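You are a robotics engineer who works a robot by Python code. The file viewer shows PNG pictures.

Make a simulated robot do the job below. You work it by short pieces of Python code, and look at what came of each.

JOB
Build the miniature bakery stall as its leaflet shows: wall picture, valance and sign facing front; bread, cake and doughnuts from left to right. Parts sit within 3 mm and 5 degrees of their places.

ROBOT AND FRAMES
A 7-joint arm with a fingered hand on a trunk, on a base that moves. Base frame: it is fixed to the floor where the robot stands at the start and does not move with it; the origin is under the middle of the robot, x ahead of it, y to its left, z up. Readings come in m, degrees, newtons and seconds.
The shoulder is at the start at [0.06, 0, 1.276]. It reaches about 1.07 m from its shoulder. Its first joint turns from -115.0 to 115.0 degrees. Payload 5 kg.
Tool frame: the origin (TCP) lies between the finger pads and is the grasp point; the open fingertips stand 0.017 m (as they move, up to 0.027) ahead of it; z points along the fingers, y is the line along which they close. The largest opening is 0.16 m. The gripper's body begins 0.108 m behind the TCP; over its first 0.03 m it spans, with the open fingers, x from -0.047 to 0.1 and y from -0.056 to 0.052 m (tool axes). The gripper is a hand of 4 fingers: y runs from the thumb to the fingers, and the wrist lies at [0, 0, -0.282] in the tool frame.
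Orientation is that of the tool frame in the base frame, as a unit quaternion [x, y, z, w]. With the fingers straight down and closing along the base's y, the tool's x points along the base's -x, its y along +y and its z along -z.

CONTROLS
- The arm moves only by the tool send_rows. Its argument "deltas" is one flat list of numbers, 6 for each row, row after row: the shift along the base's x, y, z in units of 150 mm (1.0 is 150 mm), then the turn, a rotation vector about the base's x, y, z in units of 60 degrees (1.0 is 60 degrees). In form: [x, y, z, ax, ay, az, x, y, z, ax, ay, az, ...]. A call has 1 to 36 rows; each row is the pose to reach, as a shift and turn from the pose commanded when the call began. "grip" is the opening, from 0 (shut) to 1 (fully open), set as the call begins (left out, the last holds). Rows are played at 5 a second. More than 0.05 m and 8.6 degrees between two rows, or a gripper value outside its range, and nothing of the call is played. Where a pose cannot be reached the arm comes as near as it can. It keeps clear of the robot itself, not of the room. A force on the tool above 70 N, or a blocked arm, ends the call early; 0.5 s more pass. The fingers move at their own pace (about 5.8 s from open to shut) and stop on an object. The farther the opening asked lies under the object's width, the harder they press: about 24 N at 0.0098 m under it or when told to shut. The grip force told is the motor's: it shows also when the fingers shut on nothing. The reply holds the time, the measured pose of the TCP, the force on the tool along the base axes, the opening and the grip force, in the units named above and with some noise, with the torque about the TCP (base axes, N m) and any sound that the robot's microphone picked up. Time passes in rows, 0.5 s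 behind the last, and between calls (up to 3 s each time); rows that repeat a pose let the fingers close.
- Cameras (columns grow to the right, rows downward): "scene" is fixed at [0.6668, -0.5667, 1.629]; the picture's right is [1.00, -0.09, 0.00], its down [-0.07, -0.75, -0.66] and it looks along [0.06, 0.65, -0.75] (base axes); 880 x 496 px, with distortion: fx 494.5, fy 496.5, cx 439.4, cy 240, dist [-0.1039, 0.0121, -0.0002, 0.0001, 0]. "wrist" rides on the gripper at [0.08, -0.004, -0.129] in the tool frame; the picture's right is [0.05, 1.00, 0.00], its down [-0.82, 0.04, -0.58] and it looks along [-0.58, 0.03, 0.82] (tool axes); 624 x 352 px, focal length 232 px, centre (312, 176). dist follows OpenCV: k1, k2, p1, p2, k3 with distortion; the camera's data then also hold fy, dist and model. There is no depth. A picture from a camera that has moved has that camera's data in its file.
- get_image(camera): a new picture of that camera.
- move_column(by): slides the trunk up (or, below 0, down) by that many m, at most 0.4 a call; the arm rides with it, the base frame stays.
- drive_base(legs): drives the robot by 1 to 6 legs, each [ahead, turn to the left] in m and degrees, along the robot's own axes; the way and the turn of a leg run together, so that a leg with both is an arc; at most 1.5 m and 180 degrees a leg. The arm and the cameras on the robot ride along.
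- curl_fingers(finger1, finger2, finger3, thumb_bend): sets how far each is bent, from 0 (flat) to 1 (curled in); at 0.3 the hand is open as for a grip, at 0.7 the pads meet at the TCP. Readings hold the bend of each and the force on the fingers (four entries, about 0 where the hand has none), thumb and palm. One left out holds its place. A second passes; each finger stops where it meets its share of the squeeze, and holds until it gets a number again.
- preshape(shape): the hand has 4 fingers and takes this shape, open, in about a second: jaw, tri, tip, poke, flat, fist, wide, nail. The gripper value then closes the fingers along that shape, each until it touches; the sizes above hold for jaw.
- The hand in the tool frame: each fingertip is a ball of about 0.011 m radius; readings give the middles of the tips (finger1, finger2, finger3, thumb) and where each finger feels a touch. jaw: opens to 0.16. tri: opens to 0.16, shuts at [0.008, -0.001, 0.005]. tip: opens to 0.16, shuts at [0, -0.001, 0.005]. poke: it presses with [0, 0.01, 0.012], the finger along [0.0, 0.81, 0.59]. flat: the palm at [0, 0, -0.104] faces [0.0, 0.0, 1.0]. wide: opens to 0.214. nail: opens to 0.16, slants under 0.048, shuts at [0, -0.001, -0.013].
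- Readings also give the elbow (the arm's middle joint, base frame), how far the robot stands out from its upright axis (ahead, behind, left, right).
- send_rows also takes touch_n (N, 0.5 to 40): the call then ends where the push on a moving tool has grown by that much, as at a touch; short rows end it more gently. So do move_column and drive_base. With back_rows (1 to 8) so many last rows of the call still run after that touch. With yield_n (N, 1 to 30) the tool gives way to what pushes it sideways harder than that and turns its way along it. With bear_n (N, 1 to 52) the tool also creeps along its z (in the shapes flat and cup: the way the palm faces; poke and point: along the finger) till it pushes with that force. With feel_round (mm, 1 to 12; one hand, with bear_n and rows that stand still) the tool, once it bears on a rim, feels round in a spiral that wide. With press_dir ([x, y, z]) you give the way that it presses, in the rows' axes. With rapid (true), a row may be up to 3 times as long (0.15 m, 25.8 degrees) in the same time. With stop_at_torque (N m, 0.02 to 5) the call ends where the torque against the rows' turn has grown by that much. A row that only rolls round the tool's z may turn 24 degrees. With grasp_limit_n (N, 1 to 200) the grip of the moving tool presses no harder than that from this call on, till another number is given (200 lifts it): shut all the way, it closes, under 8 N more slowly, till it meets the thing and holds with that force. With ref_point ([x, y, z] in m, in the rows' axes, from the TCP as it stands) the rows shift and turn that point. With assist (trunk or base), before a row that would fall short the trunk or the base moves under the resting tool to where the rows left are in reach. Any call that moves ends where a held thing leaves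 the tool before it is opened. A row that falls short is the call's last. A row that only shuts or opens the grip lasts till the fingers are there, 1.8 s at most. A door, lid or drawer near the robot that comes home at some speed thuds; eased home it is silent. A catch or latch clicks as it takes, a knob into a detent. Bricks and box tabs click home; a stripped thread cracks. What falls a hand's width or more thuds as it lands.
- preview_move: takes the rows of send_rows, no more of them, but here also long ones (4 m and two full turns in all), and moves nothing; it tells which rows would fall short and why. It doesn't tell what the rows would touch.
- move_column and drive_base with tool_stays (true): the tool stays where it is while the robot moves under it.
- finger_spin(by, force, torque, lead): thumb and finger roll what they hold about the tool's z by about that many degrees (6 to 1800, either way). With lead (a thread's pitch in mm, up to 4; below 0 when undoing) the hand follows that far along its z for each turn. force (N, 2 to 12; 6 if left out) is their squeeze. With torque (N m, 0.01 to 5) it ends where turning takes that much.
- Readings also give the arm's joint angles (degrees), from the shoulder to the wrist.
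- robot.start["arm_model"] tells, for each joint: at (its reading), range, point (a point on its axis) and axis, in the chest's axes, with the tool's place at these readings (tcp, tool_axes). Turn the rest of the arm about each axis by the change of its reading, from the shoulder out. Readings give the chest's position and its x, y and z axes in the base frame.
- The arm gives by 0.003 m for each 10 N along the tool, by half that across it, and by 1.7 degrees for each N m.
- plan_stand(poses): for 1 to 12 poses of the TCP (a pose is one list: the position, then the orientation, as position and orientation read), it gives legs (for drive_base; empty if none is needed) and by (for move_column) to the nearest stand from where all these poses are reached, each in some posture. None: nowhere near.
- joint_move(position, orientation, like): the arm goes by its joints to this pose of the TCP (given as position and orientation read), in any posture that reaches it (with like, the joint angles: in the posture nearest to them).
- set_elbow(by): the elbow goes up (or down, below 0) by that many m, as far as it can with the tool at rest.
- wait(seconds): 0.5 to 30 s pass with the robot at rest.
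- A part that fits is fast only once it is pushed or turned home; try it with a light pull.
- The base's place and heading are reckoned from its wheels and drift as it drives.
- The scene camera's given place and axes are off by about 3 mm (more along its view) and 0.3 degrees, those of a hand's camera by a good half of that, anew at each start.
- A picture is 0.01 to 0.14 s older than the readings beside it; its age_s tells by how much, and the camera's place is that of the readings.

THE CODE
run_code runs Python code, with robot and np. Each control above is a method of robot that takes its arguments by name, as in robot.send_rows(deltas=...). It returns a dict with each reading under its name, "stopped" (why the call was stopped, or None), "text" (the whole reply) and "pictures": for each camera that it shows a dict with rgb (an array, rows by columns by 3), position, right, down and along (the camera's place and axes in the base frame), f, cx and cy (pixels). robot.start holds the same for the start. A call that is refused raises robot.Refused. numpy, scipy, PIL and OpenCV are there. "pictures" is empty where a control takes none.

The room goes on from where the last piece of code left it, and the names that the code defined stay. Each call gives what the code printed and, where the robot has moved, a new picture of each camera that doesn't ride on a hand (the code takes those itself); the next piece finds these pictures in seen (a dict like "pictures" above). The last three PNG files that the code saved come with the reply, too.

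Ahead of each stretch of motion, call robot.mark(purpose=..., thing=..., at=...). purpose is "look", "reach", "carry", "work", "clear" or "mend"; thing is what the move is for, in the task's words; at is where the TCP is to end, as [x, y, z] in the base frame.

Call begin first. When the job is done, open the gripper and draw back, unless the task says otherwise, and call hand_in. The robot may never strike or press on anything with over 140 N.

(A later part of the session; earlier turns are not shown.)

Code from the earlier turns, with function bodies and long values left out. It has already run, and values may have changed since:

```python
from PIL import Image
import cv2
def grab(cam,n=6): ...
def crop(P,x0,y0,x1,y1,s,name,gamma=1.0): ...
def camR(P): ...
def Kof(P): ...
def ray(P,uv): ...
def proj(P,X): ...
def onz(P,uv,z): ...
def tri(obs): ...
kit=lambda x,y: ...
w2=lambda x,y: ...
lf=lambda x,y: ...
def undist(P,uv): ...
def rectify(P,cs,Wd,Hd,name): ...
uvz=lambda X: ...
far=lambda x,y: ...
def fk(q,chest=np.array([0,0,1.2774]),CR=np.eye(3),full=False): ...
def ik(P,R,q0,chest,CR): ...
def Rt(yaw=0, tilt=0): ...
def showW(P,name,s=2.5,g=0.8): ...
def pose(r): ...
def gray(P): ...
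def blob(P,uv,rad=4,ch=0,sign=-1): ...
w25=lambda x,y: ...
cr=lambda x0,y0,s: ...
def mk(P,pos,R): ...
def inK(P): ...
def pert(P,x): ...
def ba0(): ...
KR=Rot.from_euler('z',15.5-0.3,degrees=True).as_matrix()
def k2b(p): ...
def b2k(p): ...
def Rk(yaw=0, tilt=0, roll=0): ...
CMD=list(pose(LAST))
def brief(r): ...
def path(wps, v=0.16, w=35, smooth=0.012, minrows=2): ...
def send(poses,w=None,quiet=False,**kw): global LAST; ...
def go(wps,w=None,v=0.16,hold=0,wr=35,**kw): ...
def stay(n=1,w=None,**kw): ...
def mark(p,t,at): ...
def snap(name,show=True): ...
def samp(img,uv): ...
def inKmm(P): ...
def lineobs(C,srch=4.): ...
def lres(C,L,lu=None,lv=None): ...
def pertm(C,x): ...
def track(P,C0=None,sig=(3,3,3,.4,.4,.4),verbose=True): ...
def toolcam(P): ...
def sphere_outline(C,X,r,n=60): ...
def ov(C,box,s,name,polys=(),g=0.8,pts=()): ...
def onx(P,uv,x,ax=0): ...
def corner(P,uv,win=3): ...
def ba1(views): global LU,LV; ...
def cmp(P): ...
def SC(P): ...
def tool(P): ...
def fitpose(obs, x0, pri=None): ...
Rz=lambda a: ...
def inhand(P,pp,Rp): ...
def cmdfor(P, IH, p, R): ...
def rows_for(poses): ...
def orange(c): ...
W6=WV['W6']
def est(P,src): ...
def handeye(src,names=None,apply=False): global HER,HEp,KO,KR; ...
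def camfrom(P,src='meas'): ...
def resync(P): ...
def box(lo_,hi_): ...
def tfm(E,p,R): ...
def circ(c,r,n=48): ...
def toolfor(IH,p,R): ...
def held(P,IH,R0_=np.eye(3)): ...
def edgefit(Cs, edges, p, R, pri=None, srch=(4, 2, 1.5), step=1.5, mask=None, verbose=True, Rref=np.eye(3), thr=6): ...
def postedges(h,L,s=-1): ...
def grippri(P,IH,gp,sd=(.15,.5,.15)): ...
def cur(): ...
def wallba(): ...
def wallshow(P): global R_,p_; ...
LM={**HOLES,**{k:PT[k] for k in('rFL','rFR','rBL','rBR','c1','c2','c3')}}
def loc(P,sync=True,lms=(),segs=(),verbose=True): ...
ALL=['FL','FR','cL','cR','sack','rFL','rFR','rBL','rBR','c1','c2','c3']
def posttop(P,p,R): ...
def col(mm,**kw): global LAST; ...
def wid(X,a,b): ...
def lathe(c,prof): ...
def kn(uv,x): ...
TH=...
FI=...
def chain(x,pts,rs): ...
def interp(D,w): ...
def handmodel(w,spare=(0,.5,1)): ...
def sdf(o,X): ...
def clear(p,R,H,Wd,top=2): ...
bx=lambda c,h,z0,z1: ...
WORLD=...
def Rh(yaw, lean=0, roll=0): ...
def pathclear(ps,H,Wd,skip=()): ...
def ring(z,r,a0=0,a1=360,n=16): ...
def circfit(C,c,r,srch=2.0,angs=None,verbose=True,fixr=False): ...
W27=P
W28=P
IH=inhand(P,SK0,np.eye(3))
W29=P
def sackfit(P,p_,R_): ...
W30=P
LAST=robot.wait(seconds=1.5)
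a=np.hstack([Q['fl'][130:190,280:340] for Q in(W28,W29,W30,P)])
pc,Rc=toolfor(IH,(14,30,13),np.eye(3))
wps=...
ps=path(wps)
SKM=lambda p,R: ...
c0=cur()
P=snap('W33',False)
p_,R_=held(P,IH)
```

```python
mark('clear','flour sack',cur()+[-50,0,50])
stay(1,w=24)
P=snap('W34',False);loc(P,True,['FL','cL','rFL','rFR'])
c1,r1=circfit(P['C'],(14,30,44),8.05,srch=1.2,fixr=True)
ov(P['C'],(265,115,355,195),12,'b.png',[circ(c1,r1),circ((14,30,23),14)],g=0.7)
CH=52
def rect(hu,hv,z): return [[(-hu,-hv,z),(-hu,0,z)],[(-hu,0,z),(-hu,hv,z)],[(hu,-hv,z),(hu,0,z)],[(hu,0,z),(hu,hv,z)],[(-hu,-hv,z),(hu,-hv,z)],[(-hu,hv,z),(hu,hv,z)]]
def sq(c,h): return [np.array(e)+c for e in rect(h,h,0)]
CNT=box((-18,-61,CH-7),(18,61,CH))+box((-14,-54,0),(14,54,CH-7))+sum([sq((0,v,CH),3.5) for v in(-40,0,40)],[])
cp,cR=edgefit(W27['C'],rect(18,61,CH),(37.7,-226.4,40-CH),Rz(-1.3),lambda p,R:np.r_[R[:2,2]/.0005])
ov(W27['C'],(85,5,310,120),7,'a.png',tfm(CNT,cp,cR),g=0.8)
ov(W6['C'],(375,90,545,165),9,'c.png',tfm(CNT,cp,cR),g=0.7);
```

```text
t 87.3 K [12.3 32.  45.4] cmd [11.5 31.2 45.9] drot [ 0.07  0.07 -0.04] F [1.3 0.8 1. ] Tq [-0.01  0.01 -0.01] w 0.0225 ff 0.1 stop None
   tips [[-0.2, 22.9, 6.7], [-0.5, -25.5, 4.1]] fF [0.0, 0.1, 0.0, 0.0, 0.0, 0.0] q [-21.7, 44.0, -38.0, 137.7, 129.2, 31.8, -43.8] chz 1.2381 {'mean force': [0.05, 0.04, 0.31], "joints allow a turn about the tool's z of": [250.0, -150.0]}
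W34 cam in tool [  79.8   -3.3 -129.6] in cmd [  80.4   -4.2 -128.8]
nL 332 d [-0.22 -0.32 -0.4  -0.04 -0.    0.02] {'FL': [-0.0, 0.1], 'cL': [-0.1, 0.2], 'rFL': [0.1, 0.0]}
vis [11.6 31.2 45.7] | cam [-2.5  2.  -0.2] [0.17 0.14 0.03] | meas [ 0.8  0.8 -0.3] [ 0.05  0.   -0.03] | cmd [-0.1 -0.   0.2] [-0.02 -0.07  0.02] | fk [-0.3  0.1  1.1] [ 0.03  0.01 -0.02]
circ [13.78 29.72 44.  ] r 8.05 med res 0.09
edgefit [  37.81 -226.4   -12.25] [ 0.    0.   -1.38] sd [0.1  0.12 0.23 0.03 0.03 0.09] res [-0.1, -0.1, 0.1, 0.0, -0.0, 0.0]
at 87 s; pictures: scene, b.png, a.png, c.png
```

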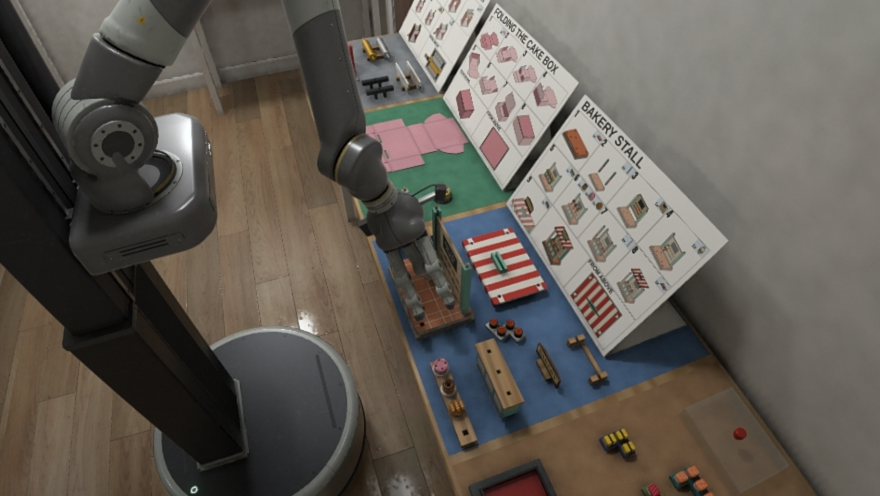

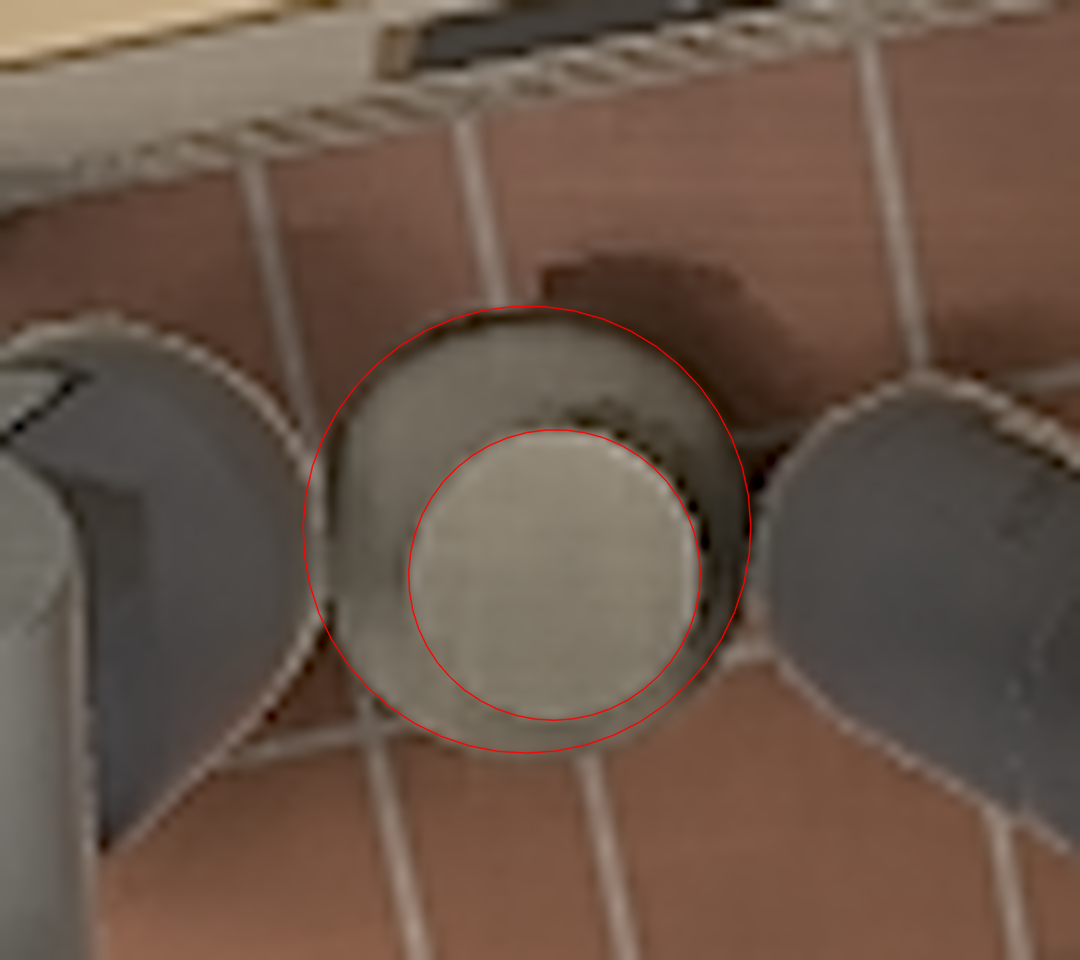

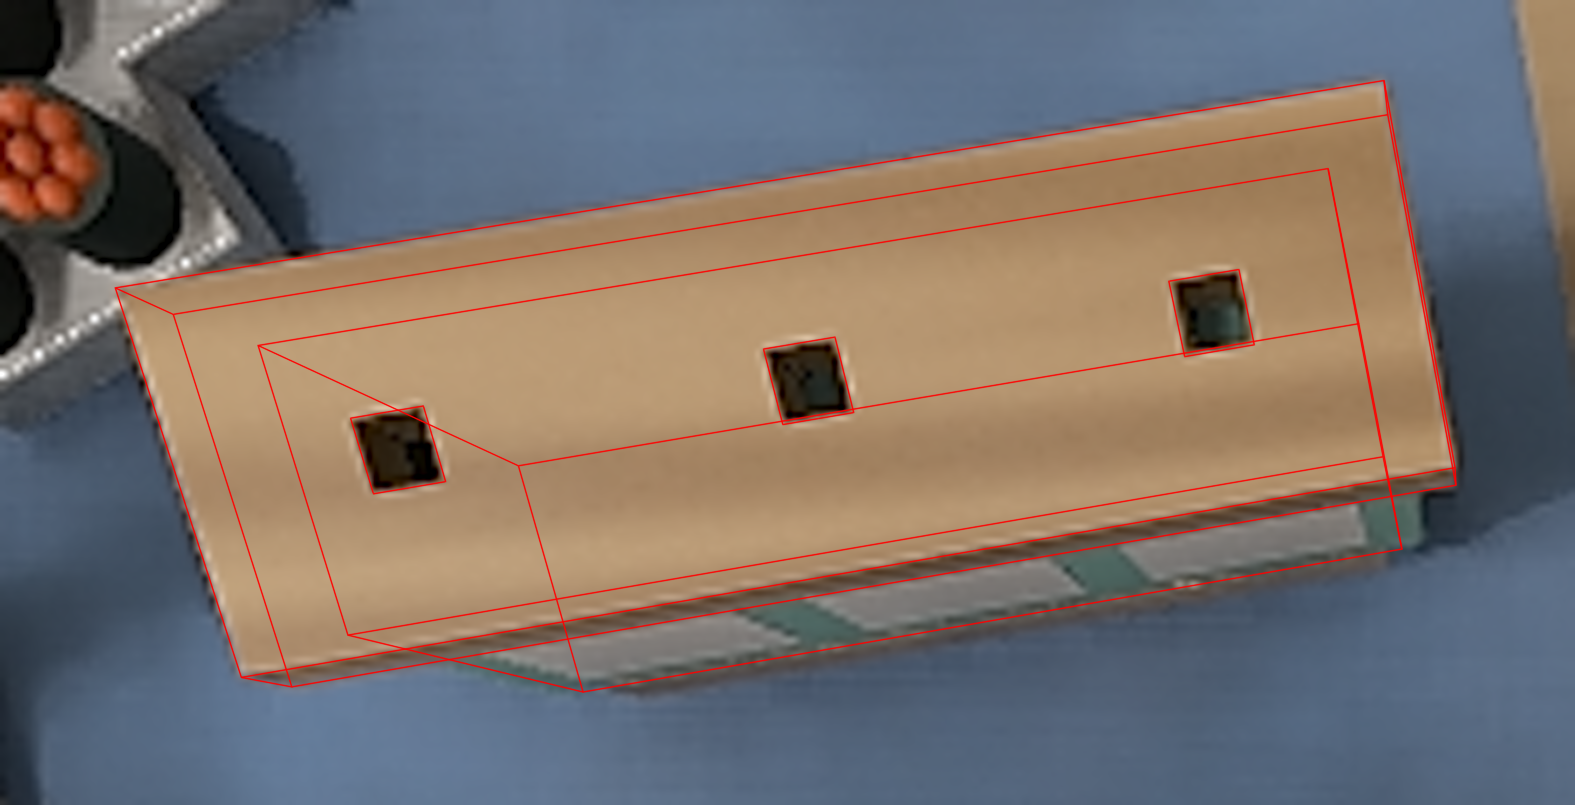

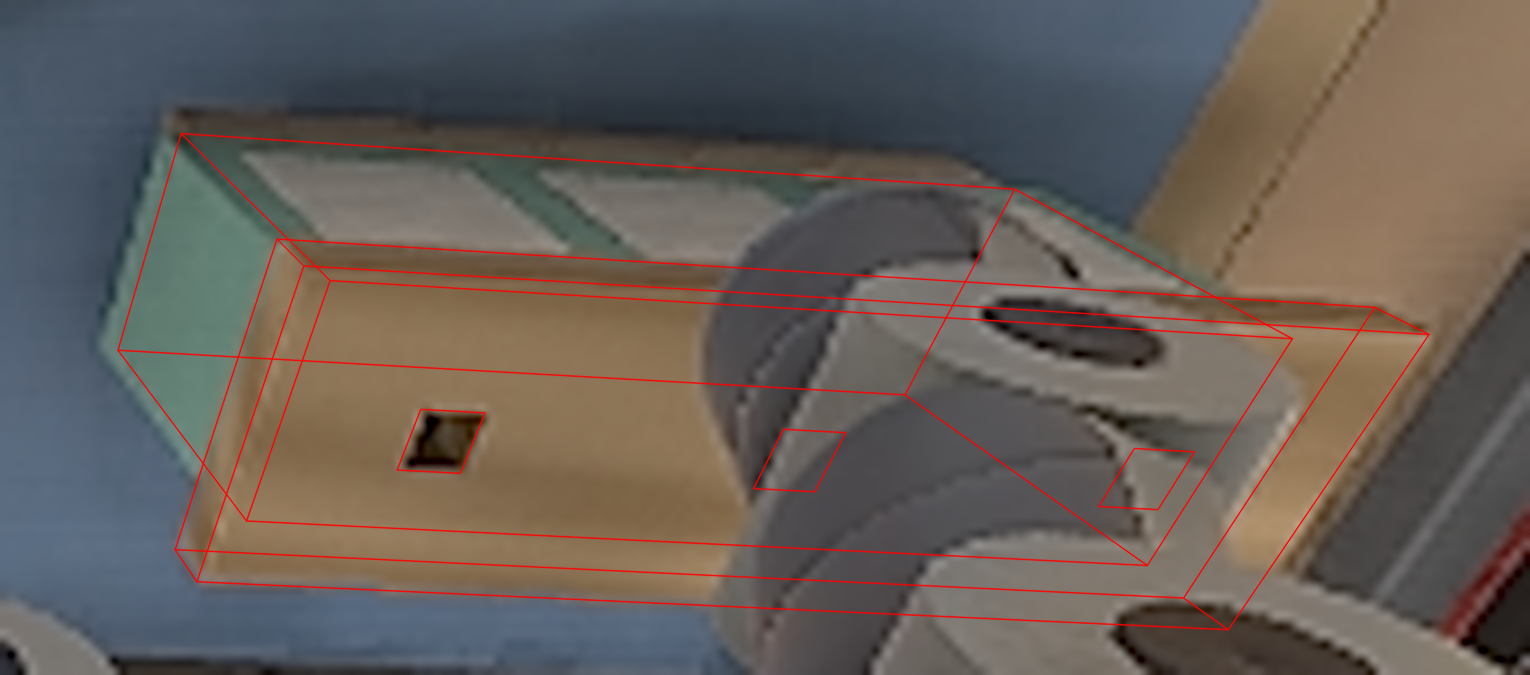

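```python
TH[160]=[kn((372,507),17),kn((380,395),14),(-93.5,4)];FI[160]=[kn((1180,550),13),kn((1146,435),11),(89.6,6)];print(TH[160],FI[160])
WORLD['sack']=('c',(14,30),14.3,0,34);WORLD['knob']=('c',(14,30),8.1,30,44)
def pathclear2(ps,w0,w1,Wd,skip=()):
    Wd={k:v for k,v in Wd.items() if k not in skip};o=[];pr=CMD[0]
    for i,(p,R) in enumerate([tuple(CMD)]+ps):
        w=w0+np.sign(w1-w0)*min(abs(w1-w0),28*(0.2*i+.25));H=handmodel(w)
        for t in(.5,1): o+=[c+(i,) for c in clear(b2k(pr+(p-pr)*t),KR.T@R,H,Wd,3)]
        pr=p
    seen_={}
    for c in sorted(o): seen_.setdefault(c[1:3],c)
    return list(seen_.values())[:5]
CH=50;cp=np.array([37.8,-226.4,-10.2]);cR=Rz(-1.35)
CNT=box((-18,-61,CH-8),(18,61,CH))+box((-14,-57,0),(14,57,CH-8))+sum([sq((0,v,CH),3.3) for v in(-40,0,40)],[])
Rg=Rh(-181.35,8,0.8);tg=cp+[0,0,CH-4.5]-Rg@[0,-2,5]
c0=cur()
wps=[(c0+[-14,2,16],None,0.08),(c0+[-40,-8,42],None,0.1),((-22,-150,95),Rh(-186,14),0.11),((tg[0],tg[1],85),Rg,0.09),(tg+[0,0,24],None,0.05)]
ps=path(wps);print(len(ps),pathclear2(ps,23,136,WORLD))
pl=np.array([-30,0,CH-4.5])-Rg@[0,-2,5];print(clear(pl,Rh(-180,8,.8),handmodel(136),WORLD,3))
```

```text
[array([-64.9205, -57.9352]), array([-85.744 , -19.5244]), (-93.5, 4)] [array([ 69.9934, -57.0841]), array([ 85.541 , -17.9647]), (89.6, 6)]
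21 [(2.0, 'f2', 'sack', 0), (3.9, 'thumb', 'sack', 0), (4.1, 'thumb', 'BL', 1), (8.3, 'f2', 'knob', 1), (15.0, 'thumb', 'counter', 21)]
[(27.7, 'f1', 'BR'), (33.4, 'thumb', 'base'), (33.6, 'f1', 'wall')]
at 87 s; pictures: none, as the robot has not moved
```

```python
mark('reach','counter',tg)
send(ps,w=136)
P=snap('W35');loc(P,True,['c1','c2','c3'])
edgefit(P['C'],rect(18,61,CH)[:4]+sq((0,40,CH),3.3)+sq((0,-40,CH),3.3),cp,cR,lambda p,R:np.r_[R[:2,2]/.0005]);
```

```text
t 91.9 K [  40.2 -228.7   65.3] cmd [  37.1 -228.3   64.3] drot [-0.2   0.16 -0.1 ] F [-0.  -1.2 -0.6] Tq [ 0.04  0.03 -0.03] w 0.1341 ff 0.1 stop None
   tips [[-0.1, 77.3, 5.7], [0.5, -81.0, 4.8]] fF [0.1, 0.1, 0.0, 0.0, 0.0, 0.1] q [11.7, 55.3, -41.0, 96.3, 44.1, 51.7, -4.2] chz 1.2384 {"joints allow a turn about the tool's z of": [200.0, -240.0]}
W35 cam in tool [  78.5   -4.2 -127.9] in cmd [  82.2   -4.3 -128.2]
nL 206 d [-0.71 -0.49 -0.72  0.   -0.06 -0.05] {'c1': [-0.4, 0.1], 'c2': [-0.3, 0.2], 'c3': [0.3, 0.0]}
vis [  38.7 -228.8   64.7] | cam [-2.5  2.  -0.2] [0.28 0.15 0.02] | meas [1.5 0.1 0.6] [0.01 0.09 0.06] | cmd [-1.7  0.5 -0.4] [ 0.21 -0.07  0.17] | fk [-0.4  0.8  1. ] [-0.01  0.03  0.03]
edgefit [  37.83 -226.56  -10.11] [-0.    0.   -1.33] sd [0.11 0.07 0.25 0.03 0.03 0.08] res [0.1, -0.1, -0.9, 0.2, 0.4, 0.4, -0.1, -0.1, -0.0, 0.0, -0.1, 0.0, -0.0, 0.1, -0.0, -0.0]
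at 92 s; pictures: scene, w.png
```

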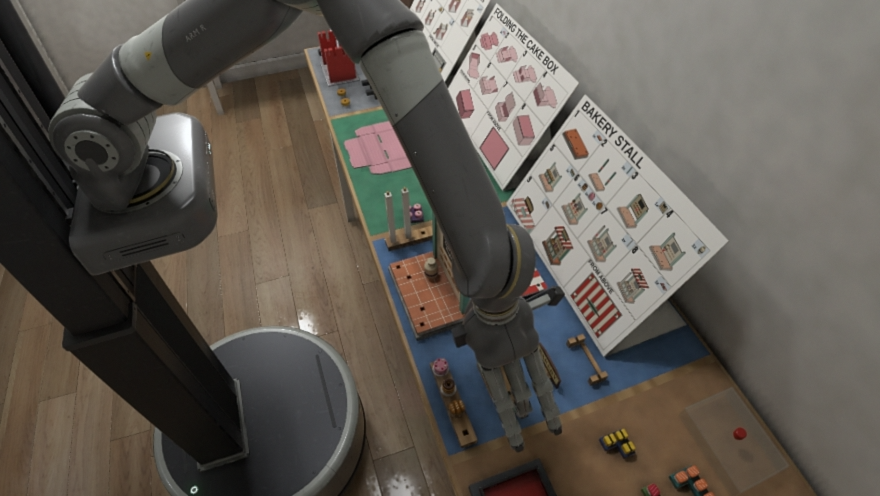

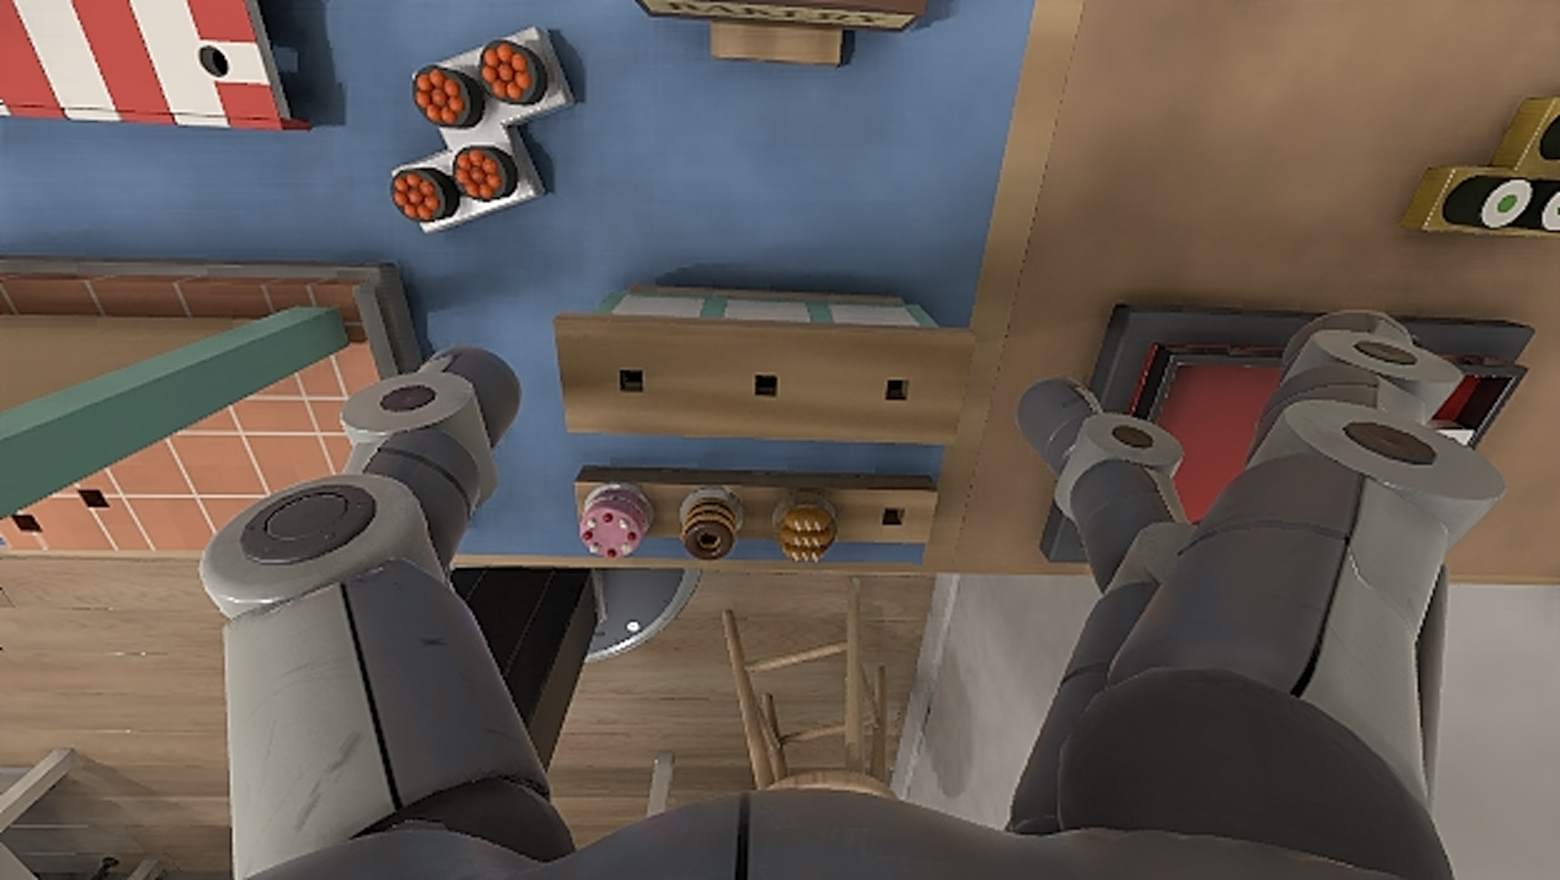

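```python
cp=np.array([37.82,-226.5,-10.15])
tg=cp+[0,0,CH-4.8]-Rg@[0,-1,5]
go([(tg+[.7,0,0],Rg,0.06)])
P=snap('W36',False);loc(P,True,['c1','c2','c3']);W36=P
CE=rect(18,61,CH)[:2]+sq((0,40,CH),3.3)+sq((0,-40,CH),3.3)+sq((0,0,CH),3.3)+[[(14,-50,0),(14,0,0)],[(14,0,0),(14,50,0)],[(18,-40,CH-8),(18,0,CH-8)],[(18,0,CH-8),(18,40,CH-8)]]
c36=edgefit(P['C'],CE,cp,cR,srch=(2,1.5))
IH=inhand(P,cp,cR);GPT=(0,0,CH-4);print('plate centre in tool',IH[0]+IH[1]@GPT)
ov(P['C'],(180,95,440,210),6,'a.png',tfm(CNT,cp,cR),g=0.8);
```

```text
t 93.2 K [  36.4 -227.7   39.5] cmd [  37.8 -227.4   40. ] drot [ 0.1  -0.23 -0.19] F [ 0.   0.1 -0.3] Tq [-0.02 -0.05 -0.03] w 0.1341 ff 0.0 stop None
   tips [[-0.1, 77.3, 5.7], [0.5, -81.0, 4.8]] fF [0.0, 0.0, 0.0, 0.0, 0.1, 0.0] q [12.6, 57.6, -39.9, 96.0, 47.3, 50.5, -6.1] chz 1.2359 {"joints allow a turn about the tool's z of": [200.0, -240.0]}
W36 cam in tool [  80.1   -5.5 -127.2] in cmd [  78.1   -4.7 -127.2]
nL 222 d [ 0.33 -0.11 -0.07  0.08  0.07  0.02] {'c1': [-0.4, 0.0], 'c2': [-0.1, 0.2], 'c3': [0.1, 0.1]}
vis [  36.8 -227.1   39.7] | cam [-3.4  2.7 -1.2] [ 0.23  0.21 -0.03] | meas [-0.4 -0.6 -0.2] [-0.15 -0.12 -0.04] | cmd [ 1.  -0.3  0.3] [-0.25  0.11  0.15] | fk [0.1 0.4 0.1] [-0.01 -0.03  0.  ]
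edgefit [  36.66 -226.57  -10.2 ] [-0.09  1.2  -1.39] sd [0.14 0.32 0.19 0.42 0.16 0.19] res [-0.4, -0.4, -0.1, -0.1, 0.1, 0.3, 0.2, 0.0, 0.2, 0.3, -0.1, -0.3, -0.0, -0.1, 0.3, -0.3, -0.2, -0.0, 0.0, -0.2, 0.0, 0.1, 0.1, 0.1]
plate centre in tool [ 0.4515 -0.6824  3.9176]
at 93 s; pictures: scene, a.png
```

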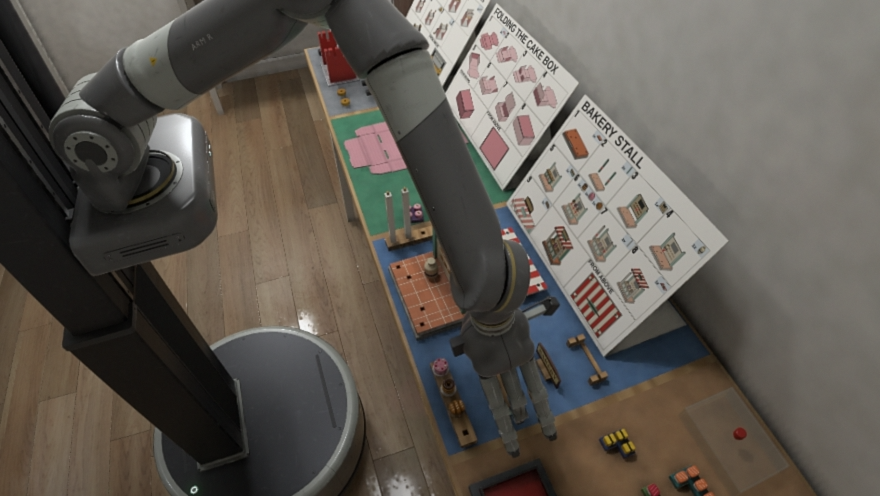

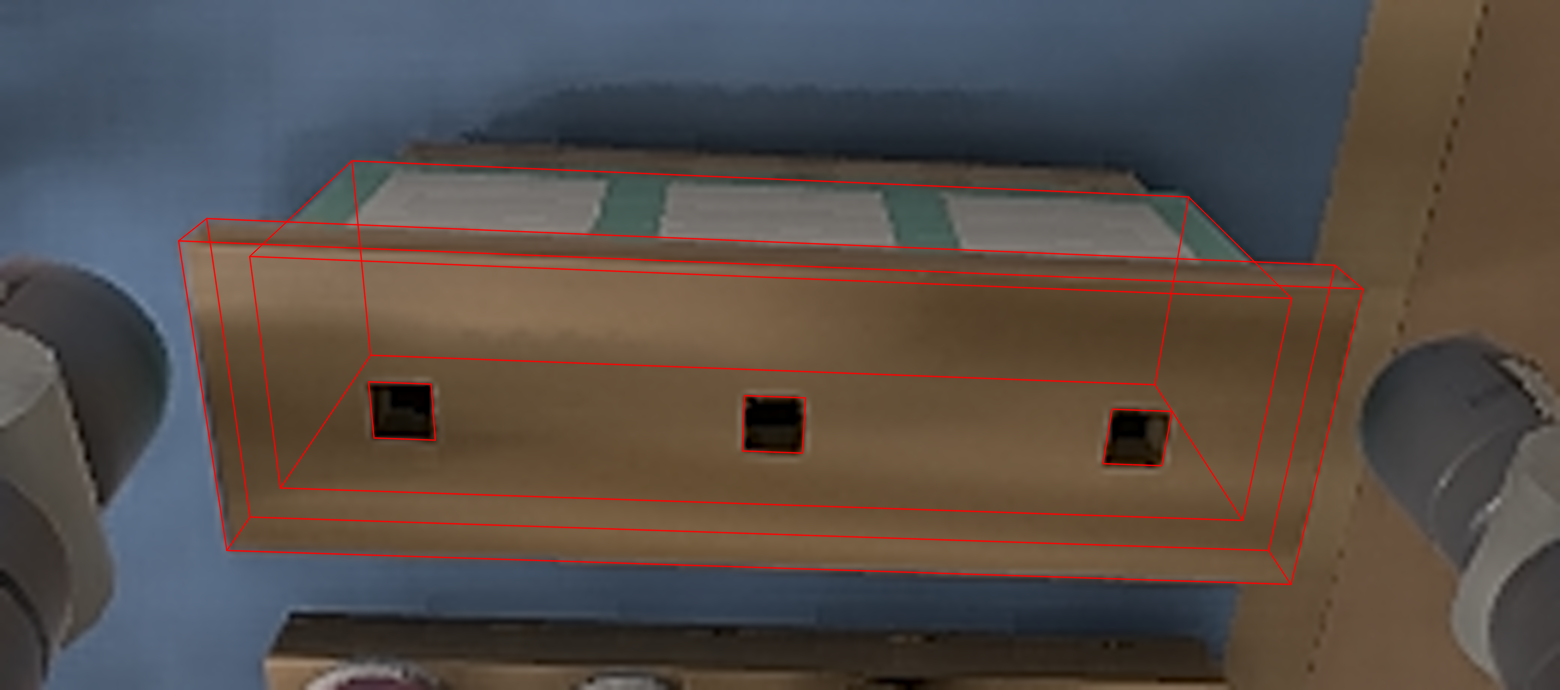

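```python
def CEz(z): return rect(18,61,CH)[:2]+sq((0,40,CH),3.3)+sq((0,-40,CH),3.3)+sq((0,0,CH),3.3)+[[(14.3,v-12,z),(14.3,v+12,z)] for v in(-37,0,37)]
for z in(4,5,6):edgefit(P['C'],CEz(z),cp,cR,grippri(P,IH,GPT,(.3,1,.3)),srch=(1.5,1.5))
stay(1,w=0,grasp_limit_n=12)
P=snap('W37',False);loc(P,True);p_,R_=held(P,IH);edgefit(P['C'],CEz(5),p_,R_,grippri(P,IH,GPT,(1,2,1)),srch=(3,1.5))
print(LAST['fingertips'])
ov(P['C'],(180,95,440,210),6,'a.png',tfm(CNT,p_,R_),g=0.8);
```

```text
edgefit [  37.42 -226.56  -10.12] [-0.06  0.4  -1.38] sd [0.11 0.3  0.16 0.41 0.14 0.19] res [-0.2, -0.2, -0.1, -0.1, 0.1, 0.2, 0.1, -0.0, 0.3, 0.3, -0.1, -0.3, 0.0, -0.0, 0.3, -0.2, -0.1, -0.0, 0.1, -0.2, 0.0, 0.1, 0.0]
edgefit [  37.71 -226.56  -10.1 ] [-0.06  0.07 -1.39] sd [0.11 0.3  0.16 0.4  0.14 0.19] res [-0.1, -0.1, -0.1, -0.1, 0.1, 0.2, 0.1, -0.1, 0.3, 0.3, -0.1, -0.3, 0.0, -0.0, 0.3, -0.2, -0.2, -0.0, 0.1, -0.2, 0.0, 0.0, 0.1]
edgefit [  38.02 -226.57  -10.08] [-0.07 -0.28 -1.38] sd [0.12 0.3  0.16 0.4  0.15 0.19] res [-0.0, -0.1, -0.1, -0.1, 0.0, 0.2, 0.1, -0.1, 0.3, 0.3, -0.1, -0.3, 0.1, 0.0, 0.3, -0.2, -0.2, -0.0, 0.1, -0.2, -0.0, 0.0, 0.0]
t 94.9 K [  36.3 -228.    39.8] cmd [  36.8 -227.1   39.7] drot [-0.15 -0.12 -0.04] F [-0.7 -0.5  1. ] Tq [ 0.01  0.02 -0.01] w 0.1156 ff 12.0 stop None
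   tips [[0.1, 67.4, 6.4], [0.2, -73.6, 4.2]] fF [0.1, 12.4, 0.0, 0.0, 11.3, 0.1] q [12.6, 57.6, -39.9, 96.0, 47.2, 50.5, -6.1] chz 1.2359 {'mean force': [0.18, -0.45, 0.38], 'touch': [None, [0.0001, 0.0591, 0.0063], None, [-0.0003, -0.0637, 0.0019]], "joints allow a turn about the tool's z of": [200.0, -240.0]}
W37 cam in tool [  80.2   -5.5 -127.2] in cmd [  79.4   -4.9 -127.6]
nL 226 d [ 0.47 -0.38  0.27  0.08  0.02 -0.01] {}
vis [  36.9 -227.6   40. ] | cam [-3.5  2.9 -1.3] [ 0.23  0.21 -0.04] | meas [-0.6 -0.4 -0.2] [-0.14 -0.1  -0.04] | cmd [-0.1  0.5 -0.4] [0.01 0.01 0.  ] | fk [-0.3  0.8 -0.4] [-0.02  0.06  0.07]
held at [  37.89 -226.97   -9.78] [-0.01 -0.01 -1.35]
edgefit [  37.74 -226.81  -10.08] [-1.1   0.07 -0.88] sd [0.12 0.32 0.2  0.43 0.15 0.2 ] res [-0.0, -0.0, -0.1, 0.1, 0.2, 0.0, -0.1, 0.2, 0.4, -0.1, -0.0, -0.0, 0.0, -0.2, -0.2, -0.1, -0.0, 0.1, 0.3, -0.1, 0.2, 0.0, -0.2]
[[0.0298, 0.1102, -0.0034], [0.0001, 0.0674, 0.0064], [-0.0301, 0.111, -0.0038], [0.0002, -0.0736, 0.0042]]
at 95 s; pictures: scene, a.png
```

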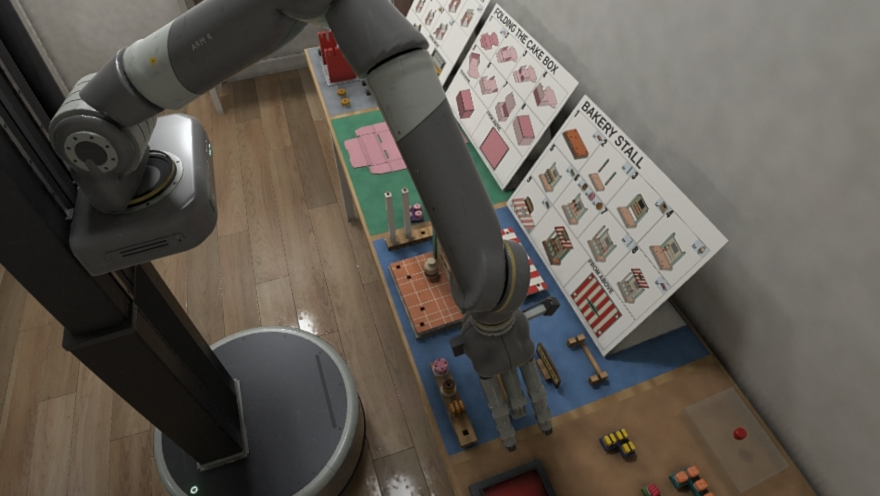

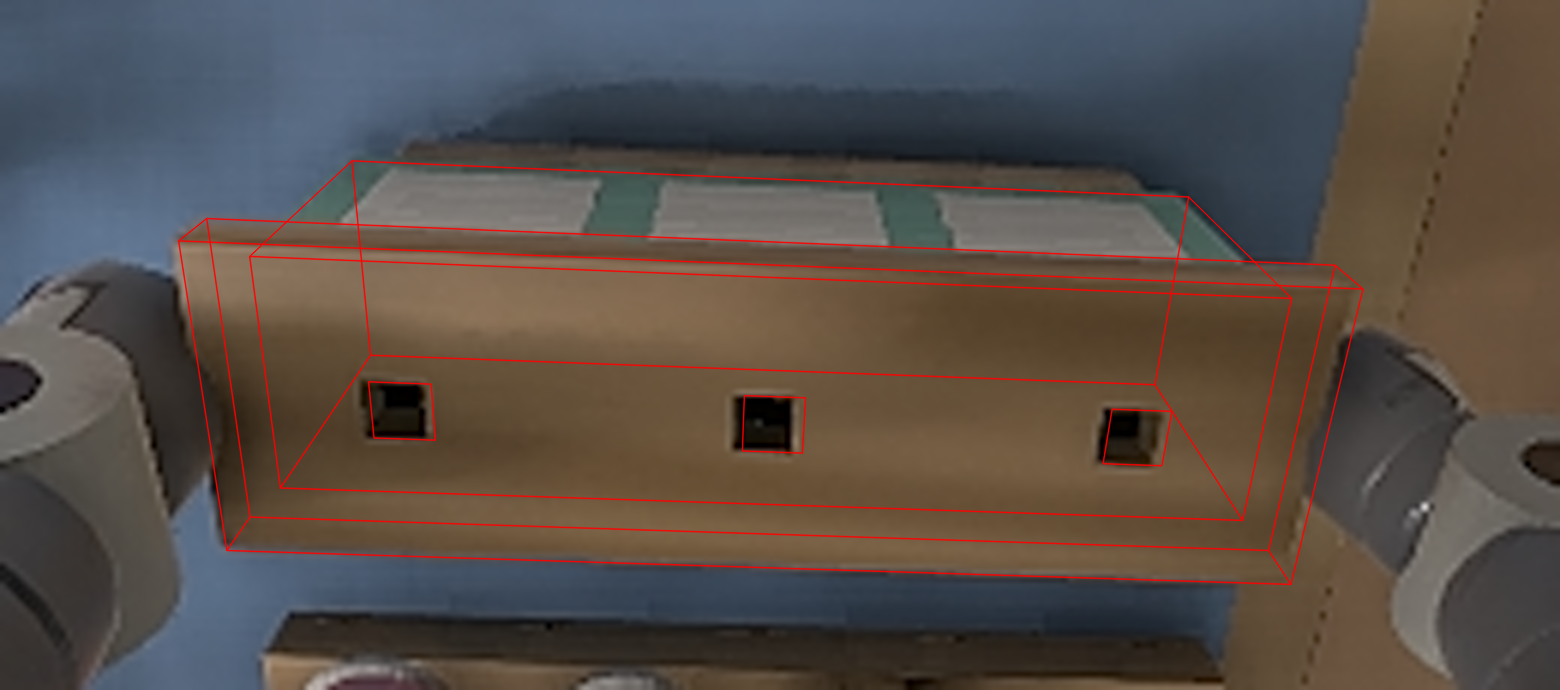

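```python
IH=inhand(P,np.array([37.75,-226.4,-10.1]),Rz(-1.1))
del WORLD['counter'];WORLD['cholder']=bx((37.8,-226.5),(14,52),-21,-10)
for k in('c1','c2','c3'):LM.pop(k)
c0=cur();pc,Rc=toolfor(IH,(-30,0,16),np.eye(3))
mark('carry','counter',pc-[0,0,16])
wps=[(c0+[0,0,16],None,0.04),(c0+[-8,2,40],None,0.08),((-32,-190,c0[2]+44),Rc,0.1),((-33,-10,pc[2]+10),None,0.12),(pc,None,0.05)]
ps=path(wps);cl=pathclear(ps,handmodel(118),WORLD);print(len(ps),cl)
if cl[0][0]>5:
    send(ps)
    P=snap('W38');loc(P,True,['FL','FR','rFL','rFR']);p_,R_=held(P,IH)
    p_,R_=edgefit(P['C'],CEz(5.2),p_,R_,grippri(P,IH,GPT,(.5,1,.5)),srch=(3,2,1.5))
    ov(P['C'],(180,95,440,210),6,'a.png',tfm(CNT,p_,R_),g=0.8)
    Sx=SC(P);ov(Sx,(380,240,530,420),8,'s.png',tfm(CNT,p_,R_)+tfm(sq((0,40,0),3.3)+sq((0,-40,0),3.3),cp,cR),g=0.7)
```

```text
18 [(28.5, 'f1', 'BR', 17), (31.9, 'thumb', 'sushi', 0), (34.4, 'f1', 'wall', 17), (35.5, 'thumb', 'knob', 14)]
t 98.8 K [-31.4  -1.2  65.8] cmd [-30.9  -1.2  66.1] drot [-0.11  0.12  0.47] F [0.5 0.5 0.2] Tq [ 0.   -0.02  0.02] w 0.1219 ff 12.0 stop None
   tips [[0.4, 66.5, 6.5], [-0.2, -73.9, 3.4]] fF [0.1, 11.5, 0.1, 0.1, 11.5, 0.0] q [-10.3, 37.7, -37.0, 130.8, 62.7, 29.0, -3.2] chz 1.2378 {'touch': [None, [0.0004, 0.0587, 0.0066], None, [-0.0003, -0.064, 0.0041]], "joints allow a turn about the tool's z of": [190.0, -290.0]}
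W38 cam in tool [  78.7   -5.9 -129.7] in cmd [  78.3   -6.7 -129.2]
nL 317 d [ 0.05  0.25  0.55 -0.09 -0.01 -0.05] {}
vis [-31.9  -0.7  66.6] | cam [-4.   2.5  0.3] [ 0.2   0.18 -0.01] | meas [ 0.5 -0.6 -0.8] [ 0.15 -0.    0.08] | cmd [ 1.  -0.5 -0.4] [ 0.26 -0.13 -0.39] | fk [-0.6  0.4 -0.3] [0.04 0.02 0.01]
held at [-31.16   0.3   16.41] [-0.26  0.13  0.39]
edgefit [-29.43   1.93  17.37] [ 0.09 -2.04  0.16] sd [0.13 0.32 0.19 0.43 0.16 0.21] res [0.1, 0.4, -0.1, 0.1, -0.2, -0.4, 0.0, 0.1, 0.0, 0.2, -0.1, -0.2, -0.1, 0.0, -0.0, 0.1, 0.0, 0.1, 0.1, -0.1, -0.1, -0.1, 1.4]
at 99 s; pictures: scene, w.png, a.png, s.png
```

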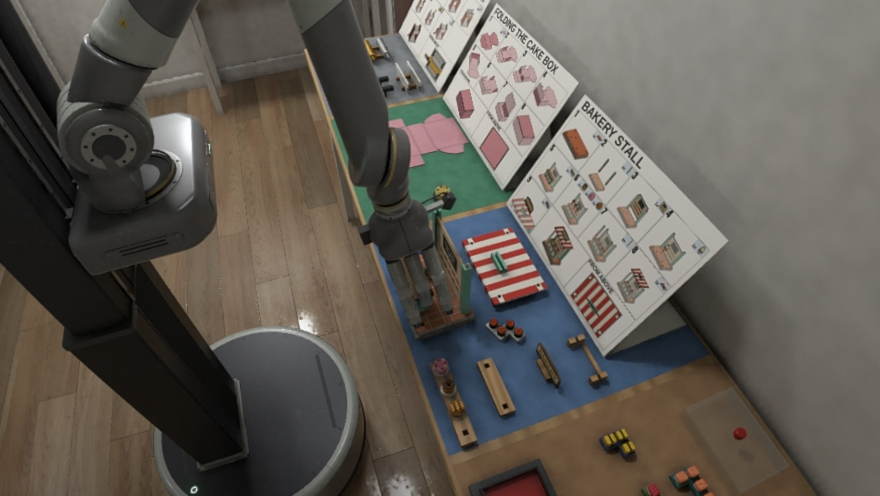

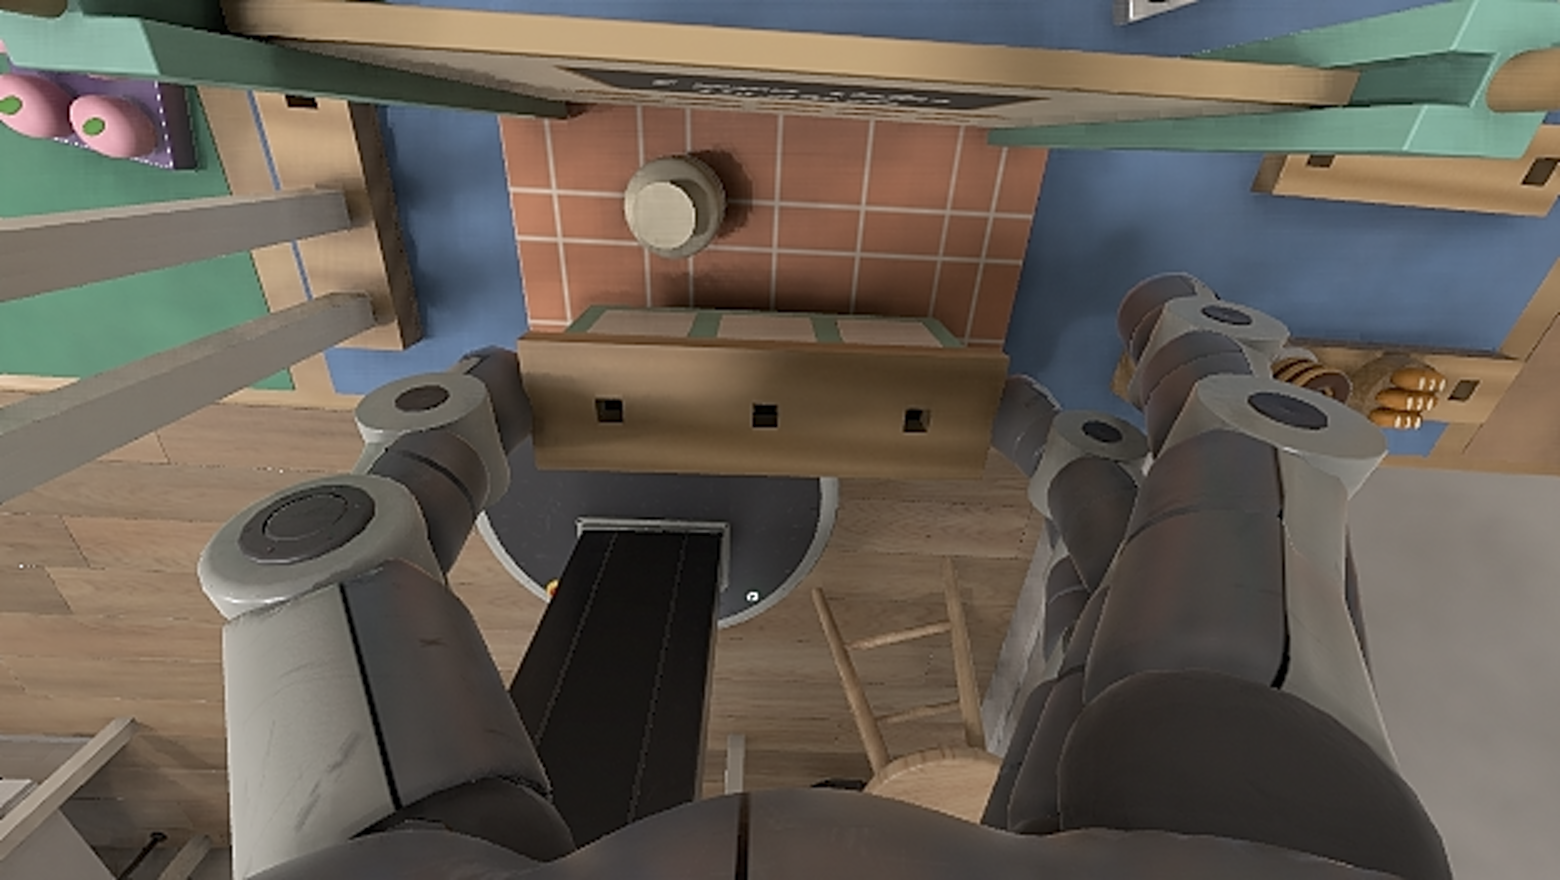

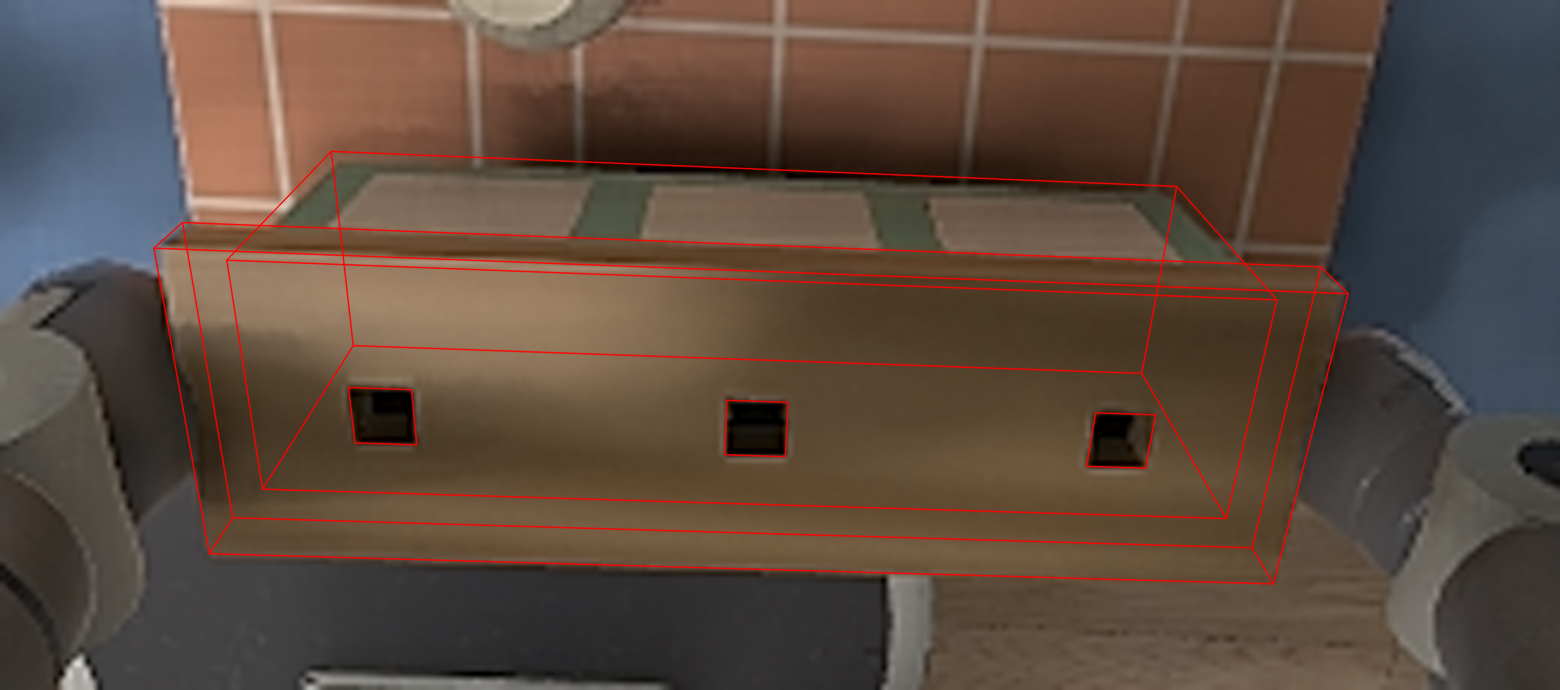

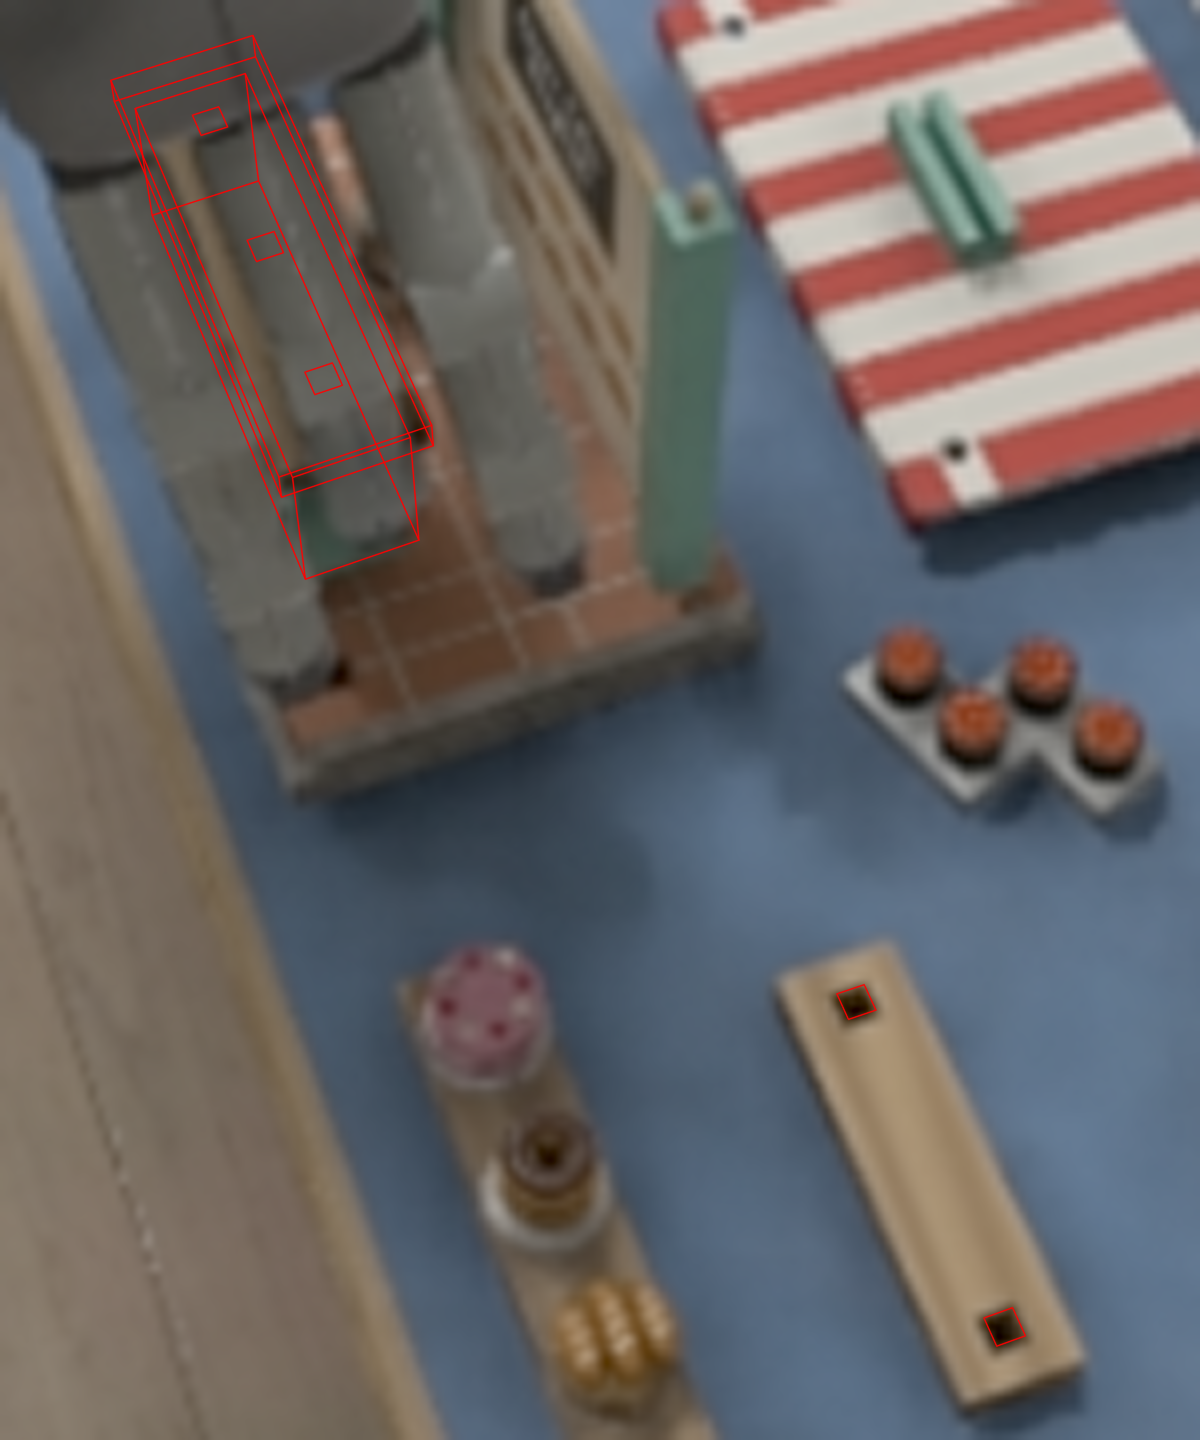

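```python
CE2=CEz(5.2)[:-3]+[[(14,40,0),(14,56,0)],[(14,-56,0),(14,-42,0)],[(14.3,-49,5.2),(14.3,-30,5.2)],[(14.3,36,5.2),(14.3,50,5.2)],[(14,57,2),(14,57,25)],[(14,-57,2),(14,-57,25)]]
p_,R_=edgefit(P['C'],CE2,np.array([-31,1.8,17.2]),Rz(.2),grippri(P,IH,GPT,(.5,1,.5)),srch=(1,1))
ov(P['C'],(180,95,440,210),6,'a.png',tfm(CNT,p_,R_),g=0.8);
```

```text
edgefit [-31.14   1.72  16.99] [-0.18 -0.23  0.27] sd [0.11 0.14 0.18 0.19 0.14 0.09] res [-0.2, 0.1, -0.1, 0.1, -0.1, -0.3, 0.2, 0.3, -0.0, 0.1, -0.0, -0.1, -0.2, -0.1, -0.1, 0.1, 0.1, 0.2, 0.1, -0.1, 1.0, -0.4, 0.0, -0.1]
at 99 s; pictures: a.png
```

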